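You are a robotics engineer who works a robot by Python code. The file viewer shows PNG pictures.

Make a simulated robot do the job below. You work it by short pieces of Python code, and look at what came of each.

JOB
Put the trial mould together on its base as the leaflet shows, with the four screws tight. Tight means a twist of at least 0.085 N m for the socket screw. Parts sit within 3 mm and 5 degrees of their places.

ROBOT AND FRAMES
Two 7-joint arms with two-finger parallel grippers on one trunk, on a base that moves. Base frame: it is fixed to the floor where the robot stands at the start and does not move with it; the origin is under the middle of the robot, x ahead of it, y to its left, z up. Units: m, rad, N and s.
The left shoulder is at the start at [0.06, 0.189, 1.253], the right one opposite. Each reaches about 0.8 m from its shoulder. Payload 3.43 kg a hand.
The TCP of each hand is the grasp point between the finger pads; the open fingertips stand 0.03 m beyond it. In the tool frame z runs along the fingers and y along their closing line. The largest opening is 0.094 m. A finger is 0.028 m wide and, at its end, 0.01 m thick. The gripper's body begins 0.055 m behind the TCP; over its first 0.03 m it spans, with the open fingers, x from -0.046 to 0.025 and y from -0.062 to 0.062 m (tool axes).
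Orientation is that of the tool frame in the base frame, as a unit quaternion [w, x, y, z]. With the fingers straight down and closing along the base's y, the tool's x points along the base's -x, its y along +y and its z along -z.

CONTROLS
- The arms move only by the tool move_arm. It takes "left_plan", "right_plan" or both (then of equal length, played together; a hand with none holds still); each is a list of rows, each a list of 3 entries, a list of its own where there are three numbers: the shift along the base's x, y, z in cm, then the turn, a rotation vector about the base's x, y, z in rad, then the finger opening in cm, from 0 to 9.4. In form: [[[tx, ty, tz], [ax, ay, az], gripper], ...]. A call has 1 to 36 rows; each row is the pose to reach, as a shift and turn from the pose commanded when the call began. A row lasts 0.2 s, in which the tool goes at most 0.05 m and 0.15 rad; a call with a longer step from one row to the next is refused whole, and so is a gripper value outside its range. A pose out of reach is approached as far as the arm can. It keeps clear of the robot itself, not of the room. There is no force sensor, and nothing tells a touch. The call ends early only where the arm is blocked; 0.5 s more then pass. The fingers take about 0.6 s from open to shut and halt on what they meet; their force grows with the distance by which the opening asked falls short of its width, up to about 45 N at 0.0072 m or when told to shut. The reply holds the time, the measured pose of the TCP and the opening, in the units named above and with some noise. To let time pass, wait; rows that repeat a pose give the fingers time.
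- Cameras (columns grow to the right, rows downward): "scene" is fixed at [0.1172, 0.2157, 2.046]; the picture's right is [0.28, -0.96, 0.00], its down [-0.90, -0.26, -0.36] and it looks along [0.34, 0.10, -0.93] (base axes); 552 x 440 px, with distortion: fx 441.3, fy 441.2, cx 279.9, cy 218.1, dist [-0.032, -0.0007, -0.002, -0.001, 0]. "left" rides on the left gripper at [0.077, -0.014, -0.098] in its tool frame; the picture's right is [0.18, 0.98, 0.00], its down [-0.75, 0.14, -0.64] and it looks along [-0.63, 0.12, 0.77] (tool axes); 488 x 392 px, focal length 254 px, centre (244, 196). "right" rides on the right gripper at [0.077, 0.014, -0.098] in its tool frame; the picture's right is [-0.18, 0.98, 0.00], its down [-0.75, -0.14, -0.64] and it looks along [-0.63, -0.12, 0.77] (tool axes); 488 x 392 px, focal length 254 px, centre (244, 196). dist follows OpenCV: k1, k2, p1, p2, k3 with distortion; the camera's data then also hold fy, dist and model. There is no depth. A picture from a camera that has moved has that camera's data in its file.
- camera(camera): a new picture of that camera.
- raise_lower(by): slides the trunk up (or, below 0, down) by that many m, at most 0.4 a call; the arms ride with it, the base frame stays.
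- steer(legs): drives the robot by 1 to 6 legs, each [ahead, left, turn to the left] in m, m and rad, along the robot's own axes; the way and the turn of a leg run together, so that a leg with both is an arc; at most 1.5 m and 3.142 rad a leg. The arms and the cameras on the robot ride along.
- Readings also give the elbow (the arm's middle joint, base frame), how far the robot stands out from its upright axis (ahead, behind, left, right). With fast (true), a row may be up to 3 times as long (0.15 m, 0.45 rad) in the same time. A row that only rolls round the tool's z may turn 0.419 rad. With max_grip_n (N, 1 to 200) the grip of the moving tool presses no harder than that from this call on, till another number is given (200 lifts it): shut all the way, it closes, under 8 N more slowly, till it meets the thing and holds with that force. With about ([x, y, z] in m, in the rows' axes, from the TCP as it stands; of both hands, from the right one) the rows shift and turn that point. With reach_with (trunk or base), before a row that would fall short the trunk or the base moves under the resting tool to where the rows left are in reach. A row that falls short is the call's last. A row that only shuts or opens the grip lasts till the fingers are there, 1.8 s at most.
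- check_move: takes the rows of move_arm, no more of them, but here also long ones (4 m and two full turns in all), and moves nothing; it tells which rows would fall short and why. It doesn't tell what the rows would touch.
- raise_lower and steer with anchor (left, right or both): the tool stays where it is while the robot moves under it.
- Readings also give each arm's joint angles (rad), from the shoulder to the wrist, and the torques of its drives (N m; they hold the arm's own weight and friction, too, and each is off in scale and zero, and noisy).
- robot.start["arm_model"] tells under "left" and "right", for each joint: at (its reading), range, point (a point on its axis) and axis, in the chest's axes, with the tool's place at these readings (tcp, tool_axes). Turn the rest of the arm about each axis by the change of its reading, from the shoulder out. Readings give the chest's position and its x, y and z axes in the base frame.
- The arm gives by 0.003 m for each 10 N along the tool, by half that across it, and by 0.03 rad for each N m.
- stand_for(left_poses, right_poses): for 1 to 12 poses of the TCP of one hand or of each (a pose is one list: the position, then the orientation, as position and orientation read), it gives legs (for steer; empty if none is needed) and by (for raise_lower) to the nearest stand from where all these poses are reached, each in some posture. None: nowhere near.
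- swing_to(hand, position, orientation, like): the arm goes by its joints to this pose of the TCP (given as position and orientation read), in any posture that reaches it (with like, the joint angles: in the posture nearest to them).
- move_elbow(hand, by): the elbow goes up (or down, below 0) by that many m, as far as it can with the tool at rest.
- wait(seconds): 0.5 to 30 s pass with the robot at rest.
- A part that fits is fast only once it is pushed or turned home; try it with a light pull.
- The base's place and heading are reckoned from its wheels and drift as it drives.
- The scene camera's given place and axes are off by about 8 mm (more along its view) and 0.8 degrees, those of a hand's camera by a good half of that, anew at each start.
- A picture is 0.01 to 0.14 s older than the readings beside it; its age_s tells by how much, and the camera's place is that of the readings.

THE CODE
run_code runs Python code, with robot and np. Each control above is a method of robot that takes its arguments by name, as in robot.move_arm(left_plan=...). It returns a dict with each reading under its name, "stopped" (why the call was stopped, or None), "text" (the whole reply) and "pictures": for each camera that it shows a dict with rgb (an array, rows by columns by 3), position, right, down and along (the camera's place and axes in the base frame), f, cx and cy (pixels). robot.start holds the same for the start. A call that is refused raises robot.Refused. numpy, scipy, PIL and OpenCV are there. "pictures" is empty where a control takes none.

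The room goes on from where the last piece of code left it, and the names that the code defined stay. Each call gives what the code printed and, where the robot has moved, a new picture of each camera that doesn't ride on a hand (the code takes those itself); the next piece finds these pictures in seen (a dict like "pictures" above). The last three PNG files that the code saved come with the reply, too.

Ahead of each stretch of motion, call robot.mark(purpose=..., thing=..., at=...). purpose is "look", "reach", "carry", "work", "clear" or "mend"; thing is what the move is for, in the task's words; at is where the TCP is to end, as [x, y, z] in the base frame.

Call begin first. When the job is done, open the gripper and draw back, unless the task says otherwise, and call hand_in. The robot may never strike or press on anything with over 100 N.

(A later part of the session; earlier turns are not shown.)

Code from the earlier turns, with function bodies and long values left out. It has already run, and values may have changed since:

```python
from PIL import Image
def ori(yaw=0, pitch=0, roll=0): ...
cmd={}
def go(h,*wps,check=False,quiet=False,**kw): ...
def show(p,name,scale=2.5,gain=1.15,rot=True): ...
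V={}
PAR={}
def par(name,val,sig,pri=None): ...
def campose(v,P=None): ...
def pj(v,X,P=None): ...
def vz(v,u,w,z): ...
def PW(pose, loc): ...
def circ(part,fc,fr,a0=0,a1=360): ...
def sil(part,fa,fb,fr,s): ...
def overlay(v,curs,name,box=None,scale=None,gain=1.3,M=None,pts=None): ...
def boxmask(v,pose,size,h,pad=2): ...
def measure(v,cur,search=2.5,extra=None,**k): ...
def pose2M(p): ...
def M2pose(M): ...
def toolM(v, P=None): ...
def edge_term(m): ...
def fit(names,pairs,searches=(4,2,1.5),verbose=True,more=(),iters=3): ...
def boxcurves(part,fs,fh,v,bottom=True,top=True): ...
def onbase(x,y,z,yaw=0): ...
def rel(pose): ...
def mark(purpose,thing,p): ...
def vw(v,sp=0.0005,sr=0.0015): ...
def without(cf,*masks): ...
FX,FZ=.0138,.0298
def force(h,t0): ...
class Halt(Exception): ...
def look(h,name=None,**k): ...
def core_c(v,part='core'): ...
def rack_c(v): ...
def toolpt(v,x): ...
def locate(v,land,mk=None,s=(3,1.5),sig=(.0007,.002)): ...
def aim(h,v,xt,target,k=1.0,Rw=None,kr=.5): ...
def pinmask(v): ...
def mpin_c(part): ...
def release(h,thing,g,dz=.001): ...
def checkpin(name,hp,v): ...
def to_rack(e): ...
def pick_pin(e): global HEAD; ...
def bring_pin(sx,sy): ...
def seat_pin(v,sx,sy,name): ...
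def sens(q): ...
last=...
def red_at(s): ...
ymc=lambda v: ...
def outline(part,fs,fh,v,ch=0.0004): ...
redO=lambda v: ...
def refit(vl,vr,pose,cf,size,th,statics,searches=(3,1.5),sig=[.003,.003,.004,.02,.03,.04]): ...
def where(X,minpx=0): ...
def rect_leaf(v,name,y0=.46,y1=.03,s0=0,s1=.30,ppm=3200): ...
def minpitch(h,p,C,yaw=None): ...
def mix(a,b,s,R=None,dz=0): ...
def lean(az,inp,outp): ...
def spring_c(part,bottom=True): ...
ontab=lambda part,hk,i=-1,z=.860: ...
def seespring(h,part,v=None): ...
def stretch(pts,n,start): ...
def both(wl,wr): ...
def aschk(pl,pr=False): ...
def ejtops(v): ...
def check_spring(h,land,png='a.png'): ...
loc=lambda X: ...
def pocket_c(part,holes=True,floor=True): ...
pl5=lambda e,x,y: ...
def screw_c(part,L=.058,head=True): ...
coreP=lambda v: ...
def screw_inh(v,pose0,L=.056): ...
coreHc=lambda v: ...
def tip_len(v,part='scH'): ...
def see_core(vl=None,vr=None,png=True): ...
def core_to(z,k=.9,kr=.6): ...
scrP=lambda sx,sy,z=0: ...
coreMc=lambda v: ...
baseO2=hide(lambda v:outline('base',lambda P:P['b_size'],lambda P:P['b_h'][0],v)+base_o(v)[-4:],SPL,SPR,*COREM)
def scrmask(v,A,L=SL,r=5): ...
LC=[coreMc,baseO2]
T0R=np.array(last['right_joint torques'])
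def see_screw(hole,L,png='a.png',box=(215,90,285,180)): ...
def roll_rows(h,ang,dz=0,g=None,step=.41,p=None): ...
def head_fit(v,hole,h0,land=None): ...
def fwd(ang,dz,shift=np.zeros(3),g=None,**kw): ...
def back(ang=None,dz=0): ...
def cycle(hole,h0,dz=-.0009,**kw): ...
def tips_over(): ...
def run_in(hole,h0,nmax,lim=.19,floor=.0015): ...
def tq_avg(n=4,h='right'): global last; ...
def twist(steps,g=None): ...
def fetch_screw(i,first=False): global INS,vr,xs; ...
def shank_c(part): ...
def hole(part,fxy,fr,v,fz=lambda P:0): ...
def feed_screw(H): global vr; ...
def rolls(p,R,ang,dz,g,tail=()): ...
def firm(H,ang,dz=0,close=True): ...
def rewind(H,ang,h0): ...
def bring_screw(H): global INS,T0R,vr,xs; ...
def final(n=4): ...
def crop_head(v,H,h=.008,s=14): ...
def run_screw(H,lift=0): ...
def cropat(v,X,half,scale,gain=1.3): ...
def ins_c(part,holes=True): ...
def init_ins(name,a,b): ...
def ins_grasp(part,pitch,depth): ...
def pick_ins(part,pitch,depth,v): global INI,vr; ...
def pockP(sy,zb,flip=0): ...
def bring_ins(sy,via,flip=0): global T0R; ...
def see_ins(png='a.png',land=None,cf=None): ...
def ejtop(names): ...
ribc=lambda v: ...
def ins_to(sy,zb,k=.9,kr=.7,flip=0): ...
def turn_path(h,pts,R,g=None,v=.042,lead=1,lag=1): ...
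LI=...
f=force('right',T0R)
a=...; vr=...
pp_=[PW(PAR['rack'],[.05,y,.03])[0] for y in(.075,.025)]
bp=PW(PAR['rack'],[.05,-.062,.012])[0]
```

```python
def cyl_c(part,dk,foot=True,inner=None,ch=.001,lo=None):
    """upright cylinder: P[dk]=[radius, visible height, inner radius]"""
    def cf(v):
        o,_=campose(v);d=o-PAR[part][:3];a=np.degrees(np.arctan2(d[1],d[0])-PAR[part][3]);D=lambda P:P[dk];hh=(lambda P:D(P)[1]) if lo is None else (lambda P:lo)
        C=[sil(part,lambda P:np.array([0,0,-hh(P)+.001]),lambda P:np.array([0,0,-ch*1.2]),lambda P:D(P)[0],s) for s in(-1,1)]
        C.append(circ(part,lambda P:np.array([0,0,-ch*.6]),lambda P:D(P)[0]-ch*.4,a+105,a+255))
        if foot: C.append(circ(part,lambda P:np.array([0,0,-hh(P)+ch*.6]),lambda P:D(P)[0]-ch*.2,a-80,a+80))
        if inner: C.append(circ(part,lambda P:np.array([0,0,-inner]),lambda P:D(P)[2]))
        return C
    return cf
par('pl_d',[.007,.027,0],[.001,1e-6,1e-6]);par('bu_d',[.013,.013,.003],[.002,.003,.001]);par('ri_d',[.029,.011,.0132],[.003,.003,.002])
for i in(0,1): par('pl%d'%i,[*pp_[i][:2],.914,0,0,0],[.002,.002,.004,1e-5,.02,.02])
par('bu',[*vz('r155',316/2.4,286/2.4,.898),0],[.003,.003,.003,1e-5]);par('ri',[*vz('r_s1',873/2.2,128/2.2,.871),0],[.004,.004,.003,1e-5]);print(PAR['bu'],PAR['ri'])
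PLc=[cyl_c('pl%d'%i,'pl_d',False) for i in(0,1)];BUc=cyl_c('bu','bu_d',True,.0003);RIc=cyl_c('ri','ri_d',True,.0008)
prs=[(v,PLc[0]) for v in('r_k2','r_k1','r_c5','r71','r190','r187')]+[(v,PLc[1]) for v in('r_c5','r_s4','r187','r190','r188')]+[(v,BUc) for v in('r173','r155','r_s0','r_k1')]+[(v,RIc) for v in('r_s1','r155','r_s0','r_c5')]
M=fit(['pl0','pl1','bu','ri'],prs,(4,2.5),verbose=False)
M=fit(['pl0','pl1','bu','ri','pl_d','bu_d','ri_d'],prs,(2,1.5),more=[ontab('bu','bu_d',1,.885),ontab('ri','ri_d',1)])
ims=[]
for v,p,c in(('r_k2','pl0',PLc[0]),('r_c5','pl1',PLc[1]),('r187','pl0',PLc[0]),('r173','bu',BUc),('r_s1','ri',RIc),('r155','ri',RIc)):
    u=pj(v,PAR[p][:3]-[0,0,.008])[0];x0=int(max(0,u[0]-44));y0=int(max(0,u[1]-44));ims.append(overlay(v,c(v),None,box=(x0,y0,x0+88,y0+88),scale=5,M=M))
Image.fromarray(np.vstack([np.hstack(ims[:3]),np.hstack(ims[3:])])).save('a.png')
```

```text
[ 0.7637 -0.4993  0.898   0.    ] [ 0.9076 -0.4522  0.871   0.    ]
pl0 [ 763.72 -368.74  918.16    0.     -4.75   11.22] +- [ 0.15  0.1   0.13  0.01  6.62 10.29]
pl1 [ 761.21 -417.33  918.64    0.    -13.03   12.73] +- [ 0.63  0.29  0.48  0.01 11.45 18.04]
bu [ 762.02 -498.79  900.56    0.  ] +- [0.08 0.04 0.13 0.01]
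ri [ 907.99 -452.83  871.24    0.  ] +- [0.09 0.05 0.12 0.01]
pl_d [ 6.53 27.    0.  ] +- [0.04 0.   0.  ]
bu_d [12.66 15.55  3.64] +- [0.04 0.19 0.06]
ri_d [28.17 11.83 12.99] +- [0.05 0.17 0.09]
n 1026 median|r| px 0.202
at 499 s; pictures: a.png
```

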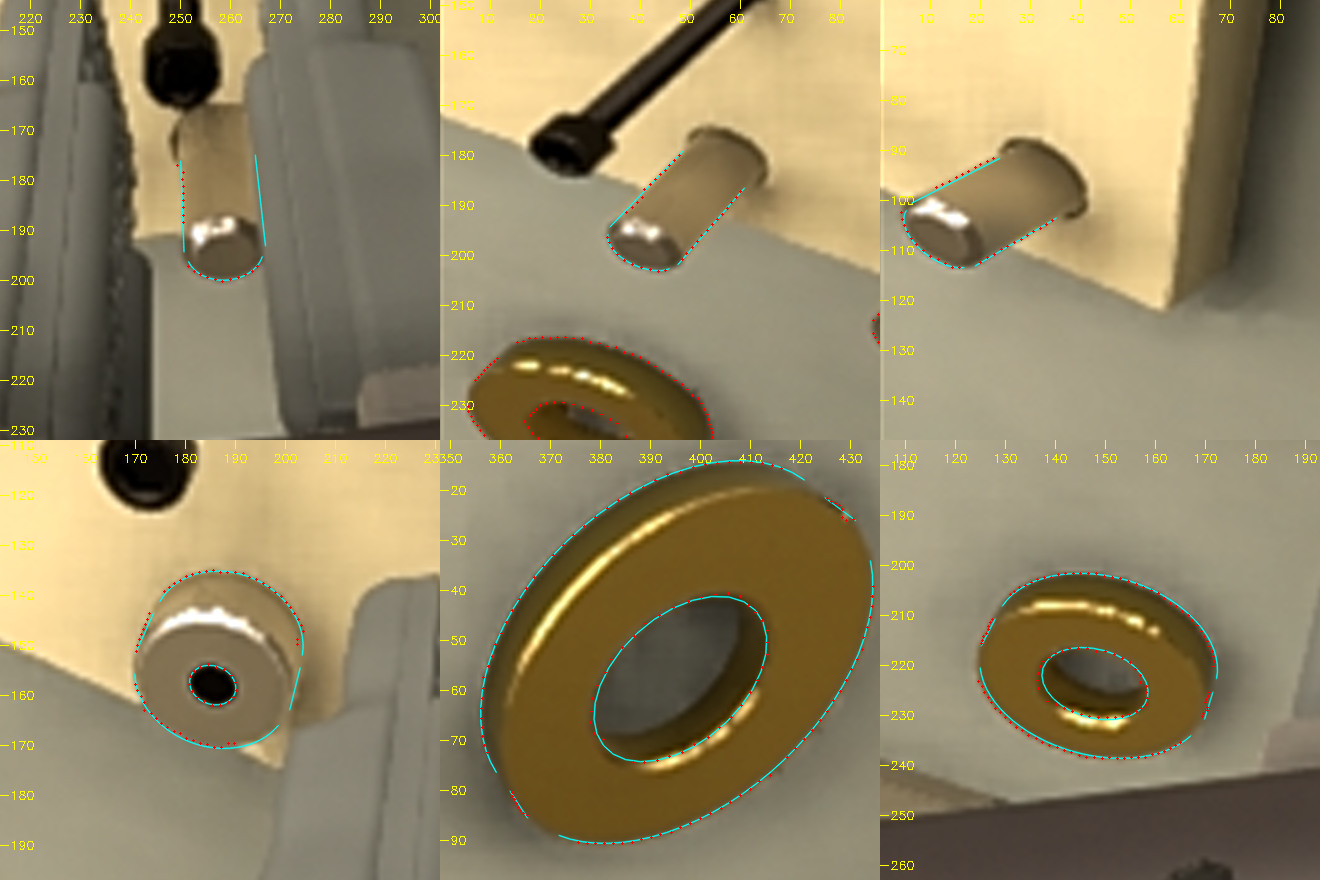

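```python
p,R=cmd['right'];mark('clear','second insert',p+[0,0,.03]);go('right',dict(p=p+[0,0,.003],n=1),dict(g=.063,n=1),quiet=True)
xp=np.array([0,0,FZ-.017])
def fetch_rod(part,cf,dk,xt,R,via,gopen,gclose,thing,others=(),hover=.030):
    global INP,vr
    tg=PAR[part][:3]-R@xt;mark('reach',thing,tg)
    w=turn_path('right',via+[tg+[0,0,hover]],R,gopen);go('right',*w,quiet=True)
    v=look('right');old=PAR[part].copy();par(part,old,[.002,.002,.0005,1e-5,.005,.005][:len(old)])
    M=fit([part,vw(v,.0007,.002)],[(v,cf),(v,rack_c)]+[(v,c) for c in others],(3,1.5),verbose=False);print('  moved',np.round((PAR[part]-old)*1000,1),'corr',np.round(PAR['vw_'+v]*1000,1))
    a0=overlay(v,cf(v),None,box=(195,80,305,210),scale=5.5,M=M)
    go('right',dict(**aim('right',v,xt,PAR[part][:3],1.0,R),n=2),quiet=True)
    v=look('right');M=locate(v,[rack_c,cf]+list(others));A=np.linalg.inv(toolM(v))@pose2M(PAR[part])
    Mp=[m for c in cf(v) for m in[measure(v,c,1.5)] if m];n=sum(len(m['t']) for m in Mp);res=np.median(np.abs(np.concatenate([edge_term(m)[0](PAR) for m in Mp])))*.3
    print('  top in tool',np.round(A[:3,3]*1000,1),'n',n,'res',round(res,2));a1=overlay(v,cf(v),None,box=(195,80,305,210),scale=5.5,M=M);Image.fromarray(np.hstack([a0,a1])).save('b.png')
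    if n<20 or res>.6 or np.abs(A[:3,3]-xt).max()>.003: raise Halt('not there')
    a=aim('right',v,np.array([A[0,3],0,A[2,3]]),PAR[part][:3],.9);rows=[dict(**a,n=1)] if abs(A[1,3])>.0006 else []
    go('right',*rows,dict(g=gclose,n=1));v=look('right');locate(v,[rack_c]+list(others));vr=v
    par('rodH',np.r_[PAR[part][:4],0,0],[.001,.001,.0004,1e-5,.008,.008]);return v,A
p=cmd['right'][0]
v,A=fetch_rod('pl0',PLc[0],'pl_d',xp,ori(-40),[p+[0,0,.018],p+[.02,-.03,.03],[.735,-.33,.985]],.026,.008,'first guide pillar',others=[PLc[1],BUc])
```

```text
r212 tool [ 0.7619 -0.3681  0.9623] err_mm [-1.84  0.63  1.33] rot_mrad [-2.3  4.3 -4.2]
  moved [0.5 0.2 0.3 0.  0.2 0.6] corr [ 0.1  0.   0.1 -1.4 -2.9 -0.9]
r213 tool [ 0.765  -0.3688  0.9309] err_mm [-0.81  0.1   1.31] rot_mrad [ 1.3  1.2 -6.5]
  top in tool [ 0.8 -0.8 12.6] n 44 res 0.41
t 504.0 right p=[ 0.7649 -0.3701  0.9318] err_mm=[-0.5 -0.6  2.2] rot_mrad=[-1.  1. -5.] w=0.0126
r214 tool [ 0.7643 -0.3694  0.9312] err_mm [-1.03  0.11  1.65] rot_mrad [-1.1  2.6 -6. ]
at 504 s; pictures: scene, b.png
```

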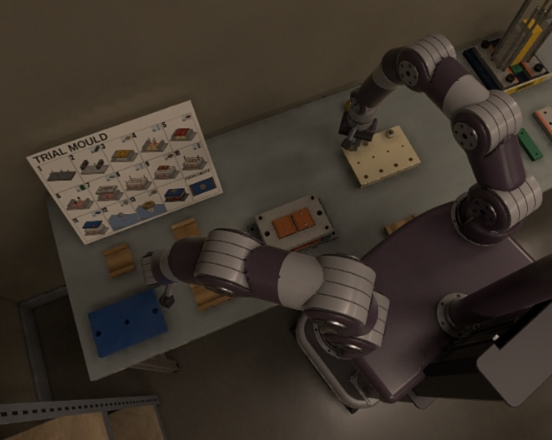

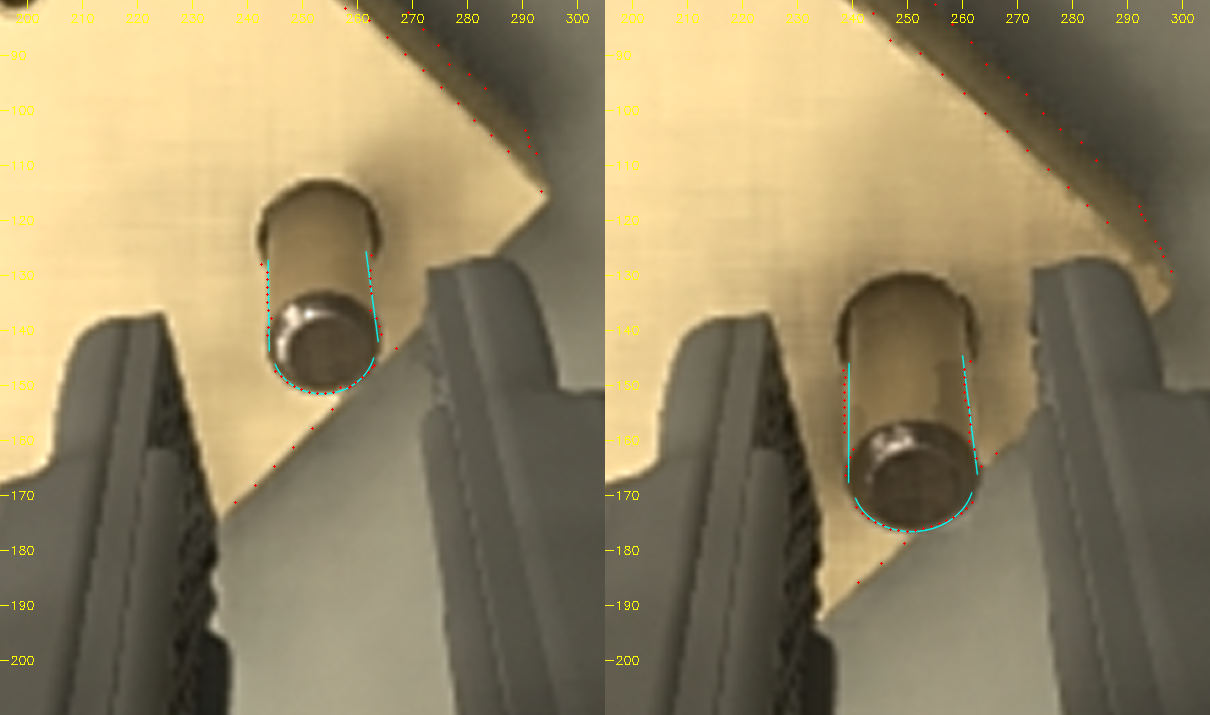

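```python
def rod_inh(v,part):
    A=np.linalg.inv(toolM(v))@pose2M(np.r_[PAR[part][:4],0,0]);A[1,3]=0;print('  in hand',A[:3,3]*1000);return A
INP=rod_inh(v,'pl0');PLL=.052
pilP=lambda sy,z=0:PW(PAR['coreM'],[0,sy*PAR['pil'][0],z])[0]
insT=lambda v:[c for p in('inL','inR') for c in boxcurves(p,lambda P:P['i_size'],lambda P:.007,v,bottom=False)]
def insmask(v): return boxmask(v,onbase(0,0,.0715),(.027,.052),.007,pad=2)
coreE=lambda v:without(lambda v:outline('coreM',lambda P:P['c_size'],lambda P:P['c_h'][0],v)+core_c(v,'coreM')[-6:][0::3],insmask(v))(v)
LP=[coreE,insT,baseO2]
def bring_rod(target,L,R,via,thing,clear=.008):
    global T0R
    p0=cmd['right'][0].copy();xt=(INP@[0,0,-L,1])[:3];hv=target+[0,0,clear]-R@xt;mark('carry',thing,hv-[0,0,.025])
    w=turn_path('right',[p0+[0,0,.03]]+via+[hv+[.003,-.02,.008],hv],R,lead=2);go('right',*w);T0R=np.array(last['right_joint torques'])
def see_rod(cf,dk,L,r,target,land,png='a.png',fitL=False):
    v=look('right');A=toolM(v)@INP;M=locate(v,land,scrmask(v,A,L,r));par('rodH',M2pose(toolM(v)@INP),1)
    if fitL: M+=fit([dk],[(v,cf)],(4,2,1.2));L=PAR[dk][1]
    d=toolpt(v,(INP@[0,0,-L,1])[:3])-target;print('  foot - hole',np.round(d*1000,2),'top - hole',np.round((PAR['rodH'][:3]-target)*1000,2),'corr',np.round(PAR['vw_'+v]*1000,1),'force',force('right',T0R))
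    if png: overlay(v,cf(v)+[c for l in land for c in l(v)],png,box=(150,30,350,210),M=M,gain=1.5)
    return v,d
bring_rod(pilP(1),.056,ori(0),[[.745,-.335,1.0],[.66,-.17,1.032]],'first guide pillar',.006)
par('plH_d',[.00665,.05,0],[1e-6,.01,1e-6]);plHc=cyl_c('rodH','plH_d',True)
vr,d=see_rod(plHc,'plH_d',.056,13,pilP(1),LP,fitL=True)
```

```text
in hand [ 1.2269  0.     12.7883]
t 507.1 right p=[ 0.5999 -0.0238  1.0168] err_mm=[-1.1  0.1  1.7] rot_mrad=[-1. -1. -8.] w=0.0126
r215 tool [ 0.5999 -0.0233  1.0164] err_mm [-1.11  0.53  1.19] rot_mrad [-0.9 -1.  -7.8]
plH_d [ 6.65 52.39  0.  ] +- [0.   0.29 0.  ]
n 34 median|r| px 0.233
  foot - hole [-0.3  -0.46 10.63] top - hole [-0.54 -0.34 63.01] corr [ 0.4 -1.1 -0.3  1.  -1.9  0.1] force [0. 0. 0.]
at 507 s; pictures: scene, a.png
```

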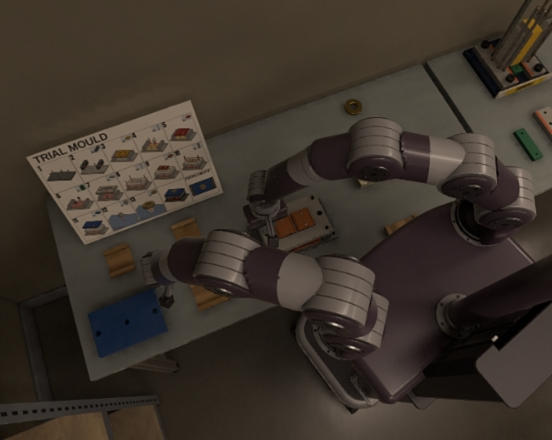

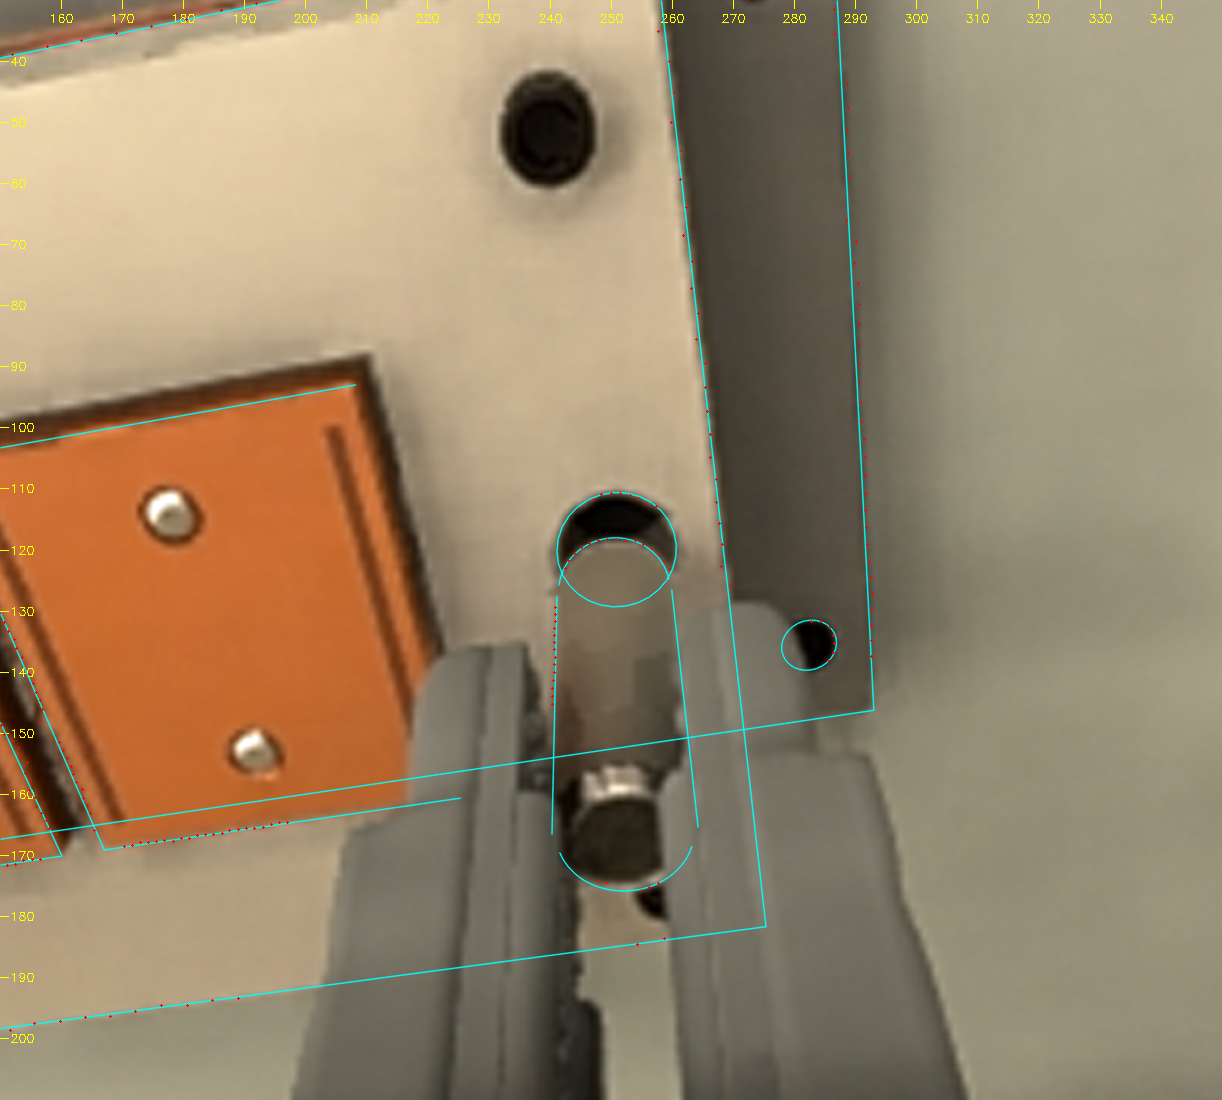

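```python
PLL=.051;PAR['plH_d'][1]=PLL;INP[0,3]+=.0004
def seat_rod(v,L,target,depth,cf,dk,r,land,R,press=.0025):
    xt=(INP@[0,0,-L,1])[:3];a=aim('right',v,xt,target+[0,0,.002],.9,R)
    go('right',dict(**a,n=1),dict(p=a['p']+[0,0,-.003],n=1),dict(p=a['p']+[0,0,-.008],n=1),quiet=True)
    v,d=see_rod(cf,dk,L,r,target,land)
    if force('right',T0R)[2]<-5 or d[2]>-.003: raise Halt('not in')
    a=aim('right',v,xt,target+[0,0,-depth+.004],.5,R)
    go('right',dict(**a,n=1),dict(p=a['p']+[0,0,-.004-press],n=2))
    return see_rod(cf,dk,L,r,target,land,'b.png')
plHv=cyl_c('rodH','plH_d',False,lo=.026)
vr,d=seat_rod(vr,PLL,pilP(1),.021,plHv,'plH_d',13,LP,ori(0))
```

```text
r216 tool [ 0.6016 -0.0237  0.9978] err_mm [-0.18 -0.3   0.68] rot_mrad [-1.8  5.3 -2.3]
  foot - hole [ 0.37 -0.03 -6.08] top - hole [ 0.73  0.09 44.92] corr [ 1.  -0.2  0.4  1.8  1.8 -2. ] force [ 2.6  0.  -0.4]
t 509.0 right p=[ 0.6018 -0.0241  0.9836] err_mm=[ 0.3 -0.7  3.9] rot_mrad=[-2.  5. -3.] w=0.0127
r217 tool [ 0.6017 -0.0234  0.9836] err_mm [0.25 0.04 3.8 ] rot_mrad [-1.7  4.6 -2.9]
  foot - hole [  0.31  -0.02 -20.09] top - hole [ 0.38  0.15 30.91] corr [ 0.4 -0.5  0.6  0.8  1.1 -0.6] force [  1.9   2.8 -10.3]
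at 509 s; pictures: scene, a.png, b.png
```

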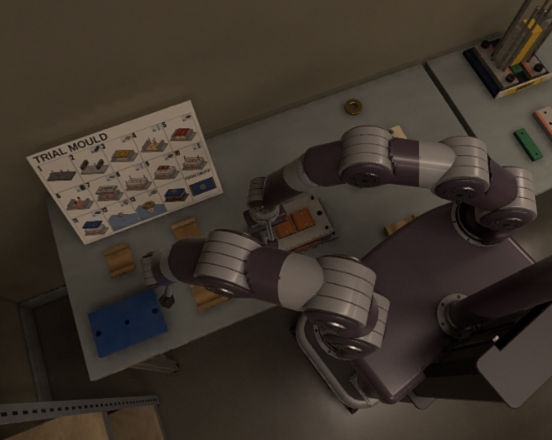

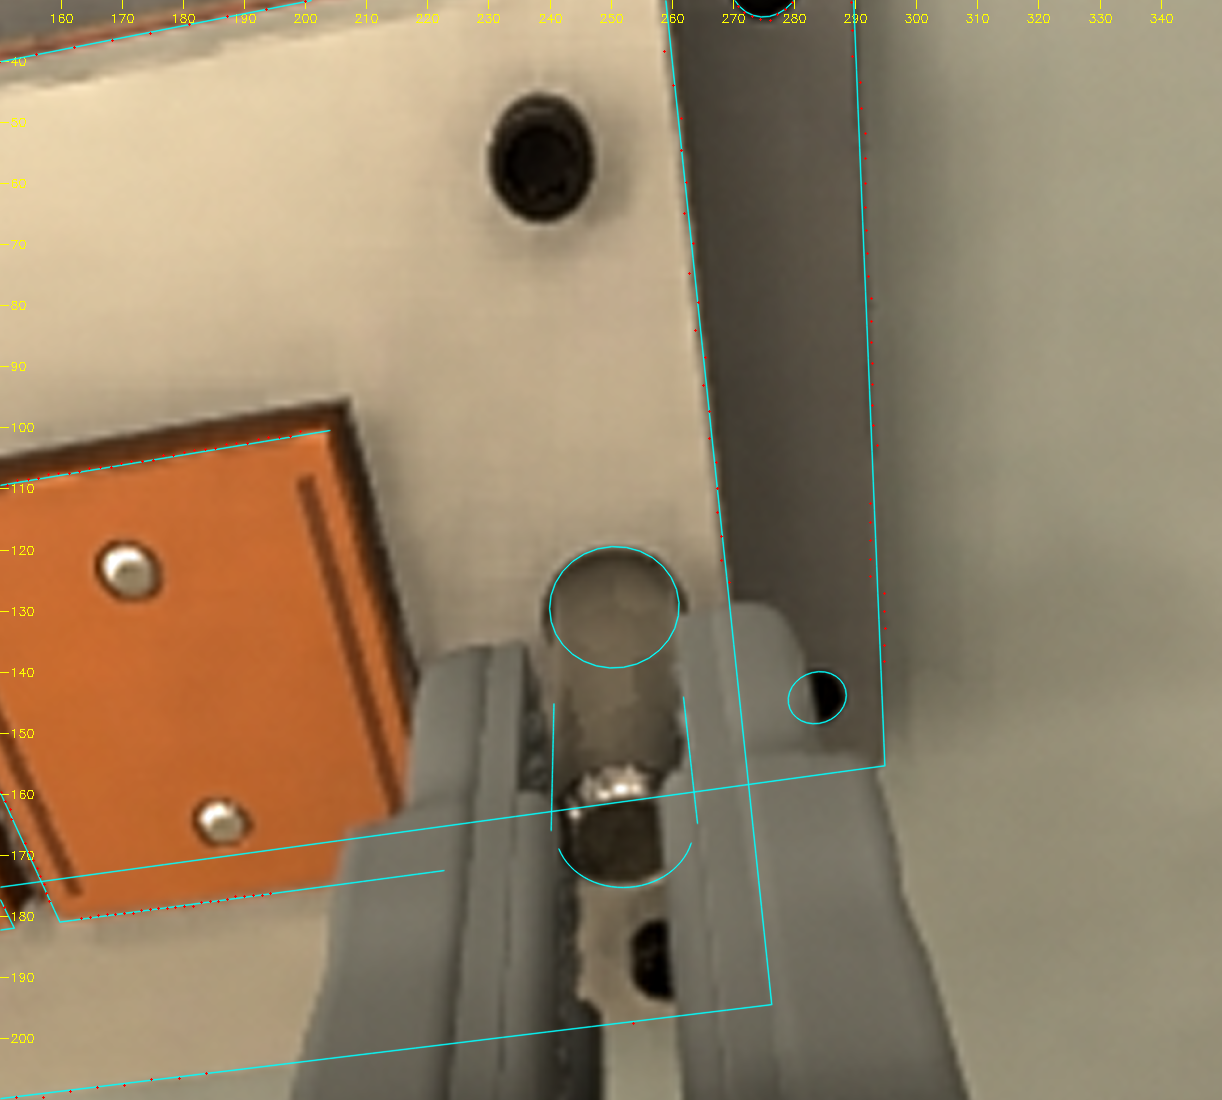

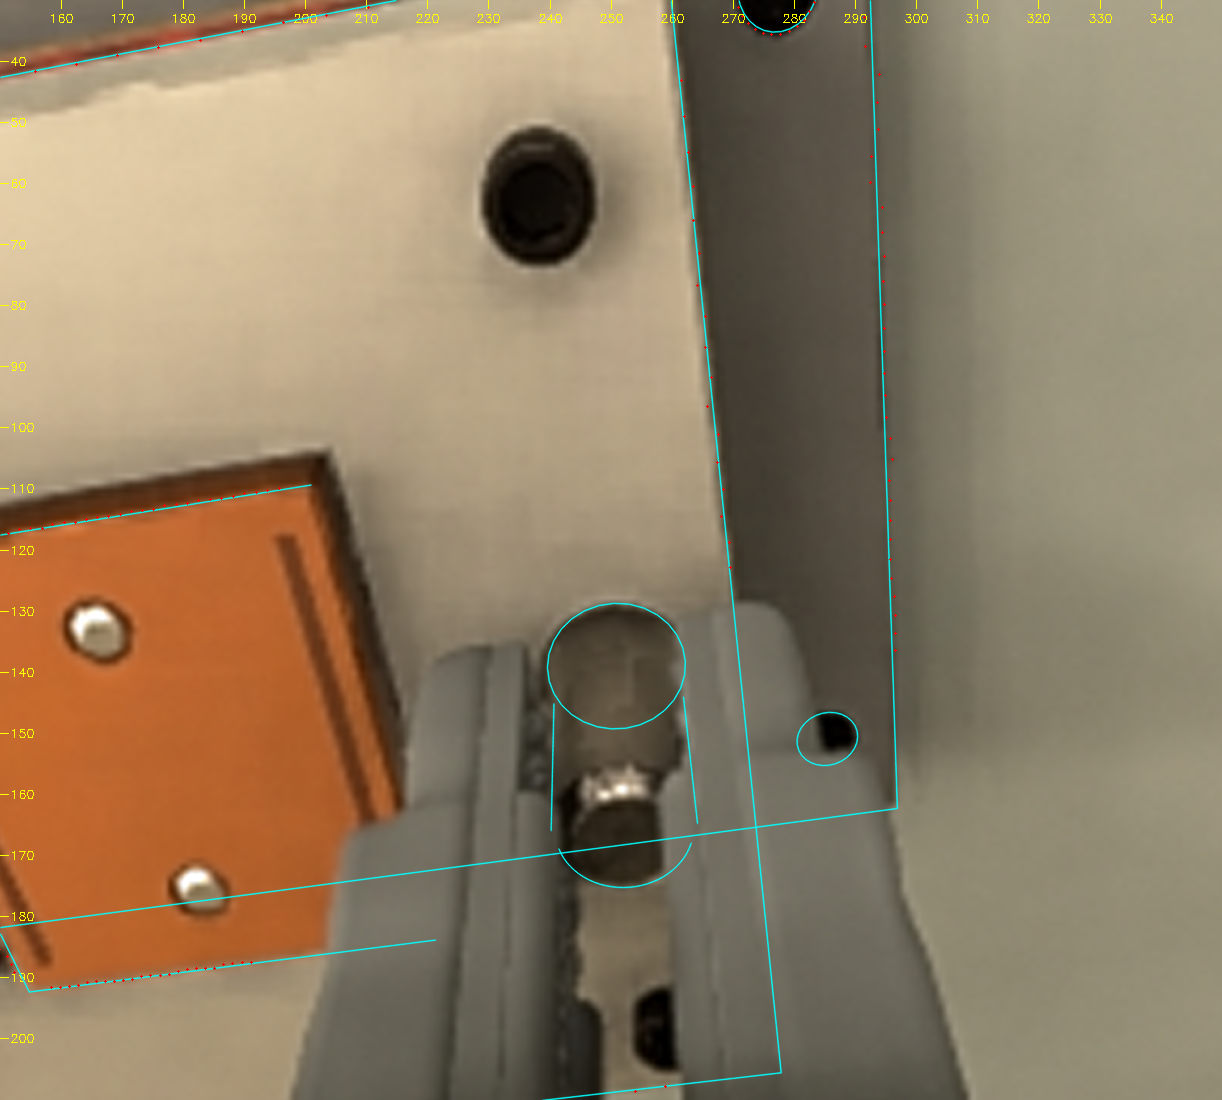

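```python
p,R=cmd['right'];mark('clear','first guide pillar',p+[0,0,.04]);go('right',dict(p=p+[0,0,.003],g=.022,n=2),quiet=True)
p=cmd['right'][0];PAR['pl1'][:3]=[*PW(PAR['rack'],[.05,.025,0])[0][:2],.9183];PAR['pl1'][4:]=0
v,A=fetch_rod('pl1',PLc[1],'pl_d',xp,ori(0),[p+[0,0,.024],p+[.012,-.025,.036],[.74,-.37,.99]],.026,.008,'second guide pillar',others=[BUc])
INP=rod_inh(v,'pl1')
if .0115<last['right_gripper_width']<.0135:
    bring_rod(pilP(-1),PLL,ori(0),[[.745,-.39,.995],[.66,-.27,1.025]],'second guide pillar',.008)
    vr,d=see_rod(plHc,'plH_d',PLL,13,pilP(-1),LP)
```

```text
r218 tool [ 0.7631 -0.4188  0.9631] err_mm [-0.27  0.21  1.95] rot_mrad [-2.6 -2.8  2.2]
  moved [-0.5 -0.1  0.3  0.   0.3  0.6] corr [-0.2 -0.6 -0.2  1.8 -1.6 -1.3]
r219 tool [ 0.762  -0.4192  0.9321] err_mm [-1.16 -0.45  2.54] rot_mrad [-2.4 -0.9 -7.1]
  top in tool [-0.3  1.1 12.7] n 43 res 0.56
t 516.0 right p=[ 0.7627 -0.4185  0.9316] err_mm=[-0.5 -0.8  2.1] rot_mrad=[ 2.  0. -6.] w=0.0129
r220 tool [ 0.7623 -0.4175  0.9309] err_mm [-0.88  0.22  1.37] rot_mrad [ 1.1 -0.1 -5.3]
  in hand [-0.6443  0.     12.0032]
t 518.7 right p=[ 0.5957 -0.1767  1.0129] err_mm=[-0.9  0.9  1.5] rot_mrad=[ 3.  2. -6.] w=0.0129
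r221 tool [ 0.5957 -0.1762  1.0124] err_mm [-0.89  1.41  1.03] rot_mrad [ 1.6  2.7 -6.8]
  foot - hole [-0.75  1.35  8.82] top - hole [-0.57  1.57 59.82] corr [ 0.6  0.3 -0.1 -2.8  2.   0.6] force [0. 0. 0.]
at 519 s; pictures: scene, b.png, a.png
```

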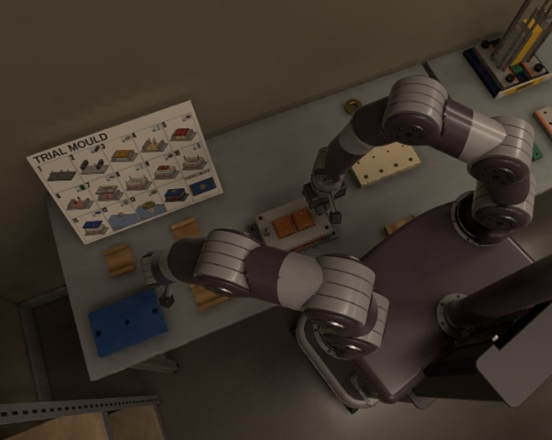

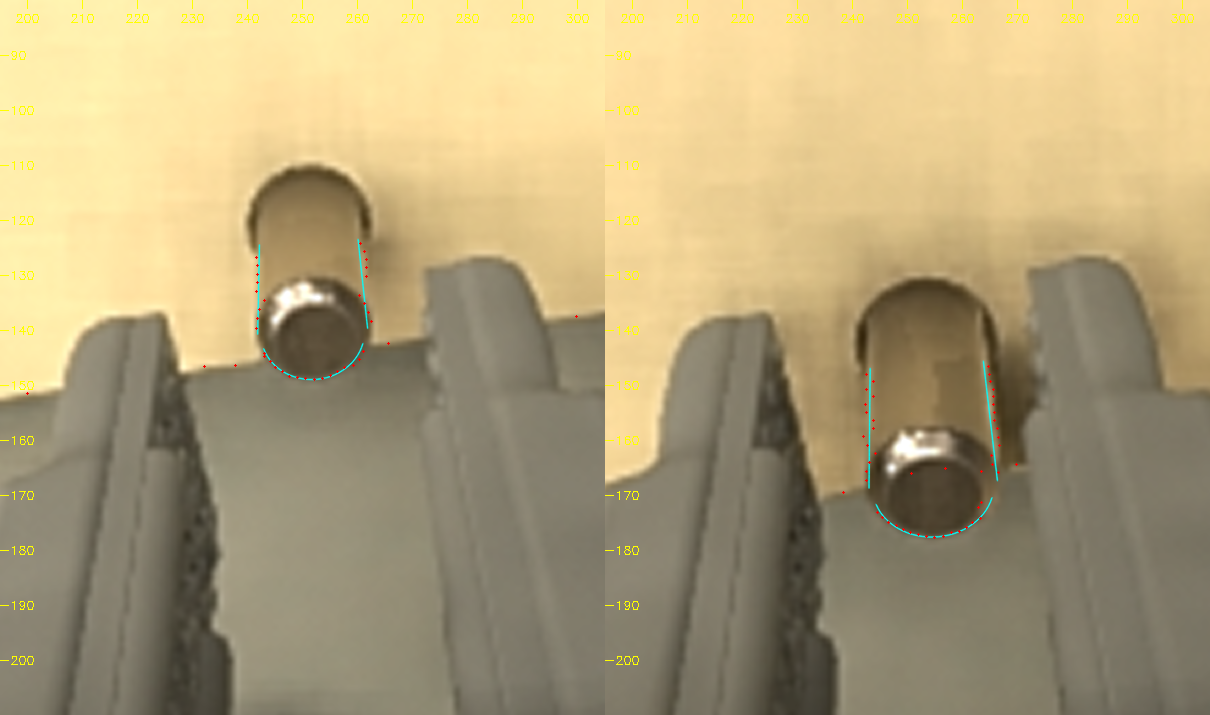

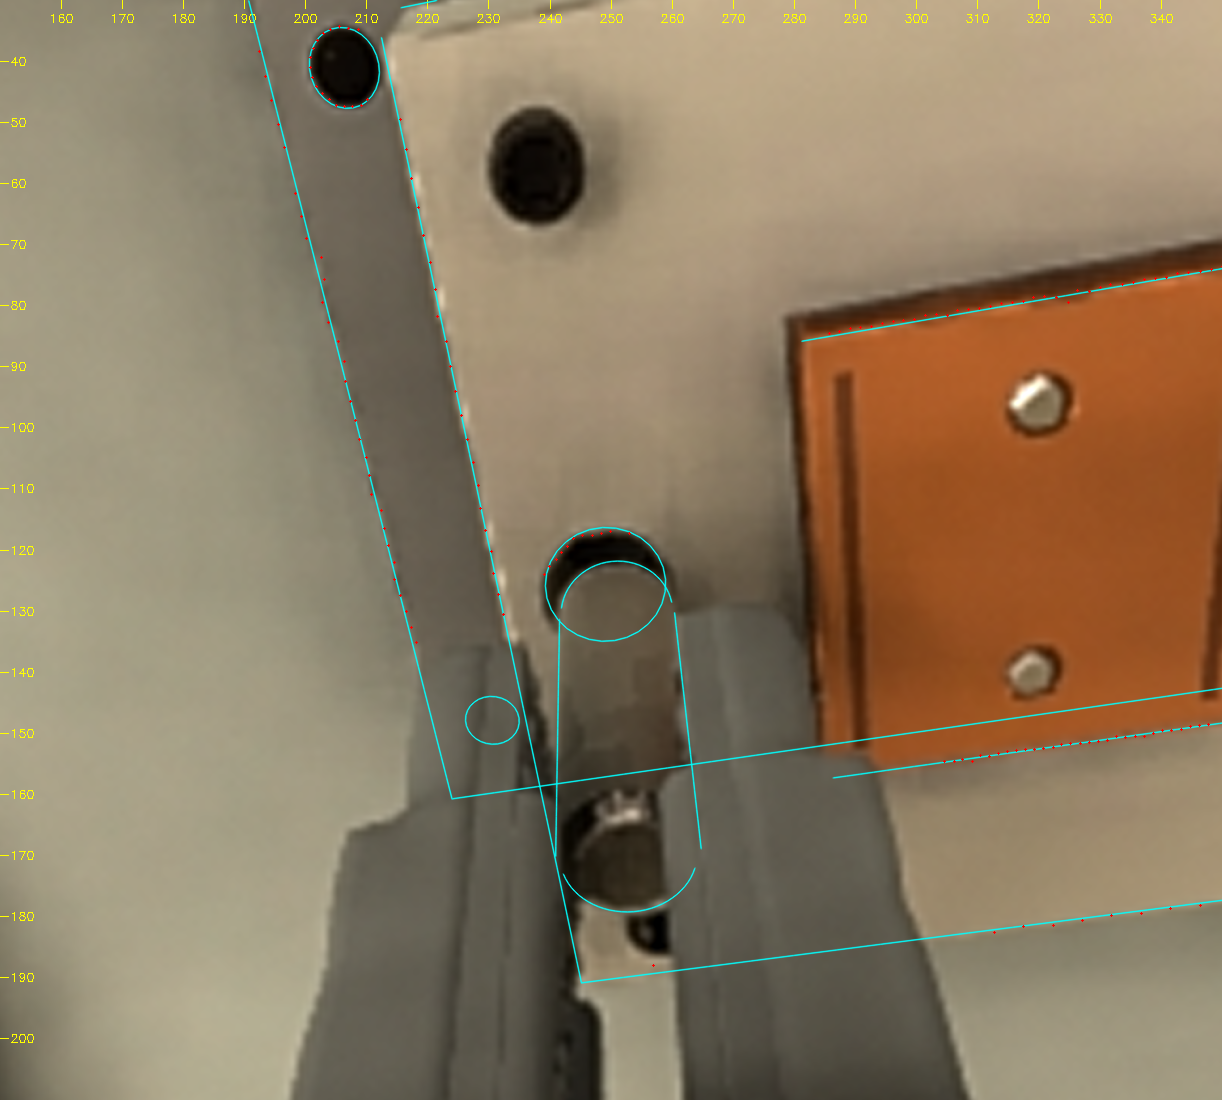

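```python
vr,d=seat_rod(vr,PLL,pilP(-1),.020,plHv,'plH_d',13,LP,ori(0))
print(where(PAR['blue'][:3])[:10])
s=seen['scene'];Image.fromarray(np.clip(s['rgb']*1.9,0,255).astype(np.uint8)).resize((1380,1100),Image.BICUBIC).save('a.png')
```

```text
r222 tool [ 0.5952 -0.1786  0.9973] err_mm [-1.91  0.22  0.75] rot_mrad [ 5.9  5.5 -6.4]
  foot - hole [-0.32 -0.01 -5.59] top - hole [-0.04 -0.11 45.41] corr [ 1.8  0.8  0.7 -1.7  3.5  0.6] force [ 0.  -3.5  0.8]
t 521.1 right p=[ 0.596  -0.1773  0.9849] err_mm=[-1.2  1.4  5.3] rot_mrad=[ 7. -4.  0.] w=0.0129
r223 tool [ 0.5955 -0.1776  0.9842] err_mm [-1.67  1.14  4.55] rot_mrad [ 7.5 -3.   0. ]
  foot - hole [ -0.48  -0.02 -18.96] top - hole [-0.91  0.01 32.03] corr [ 0.3  0.2  0.3 -3.2  1.2 -0.4] force [-0.1 -2.1 -9.2]
[(1.24, 'S0', [127, 321]), (1.24, 'S4', [127, 320])]
at 521 s; pictures: scene, b.png, a.png
```

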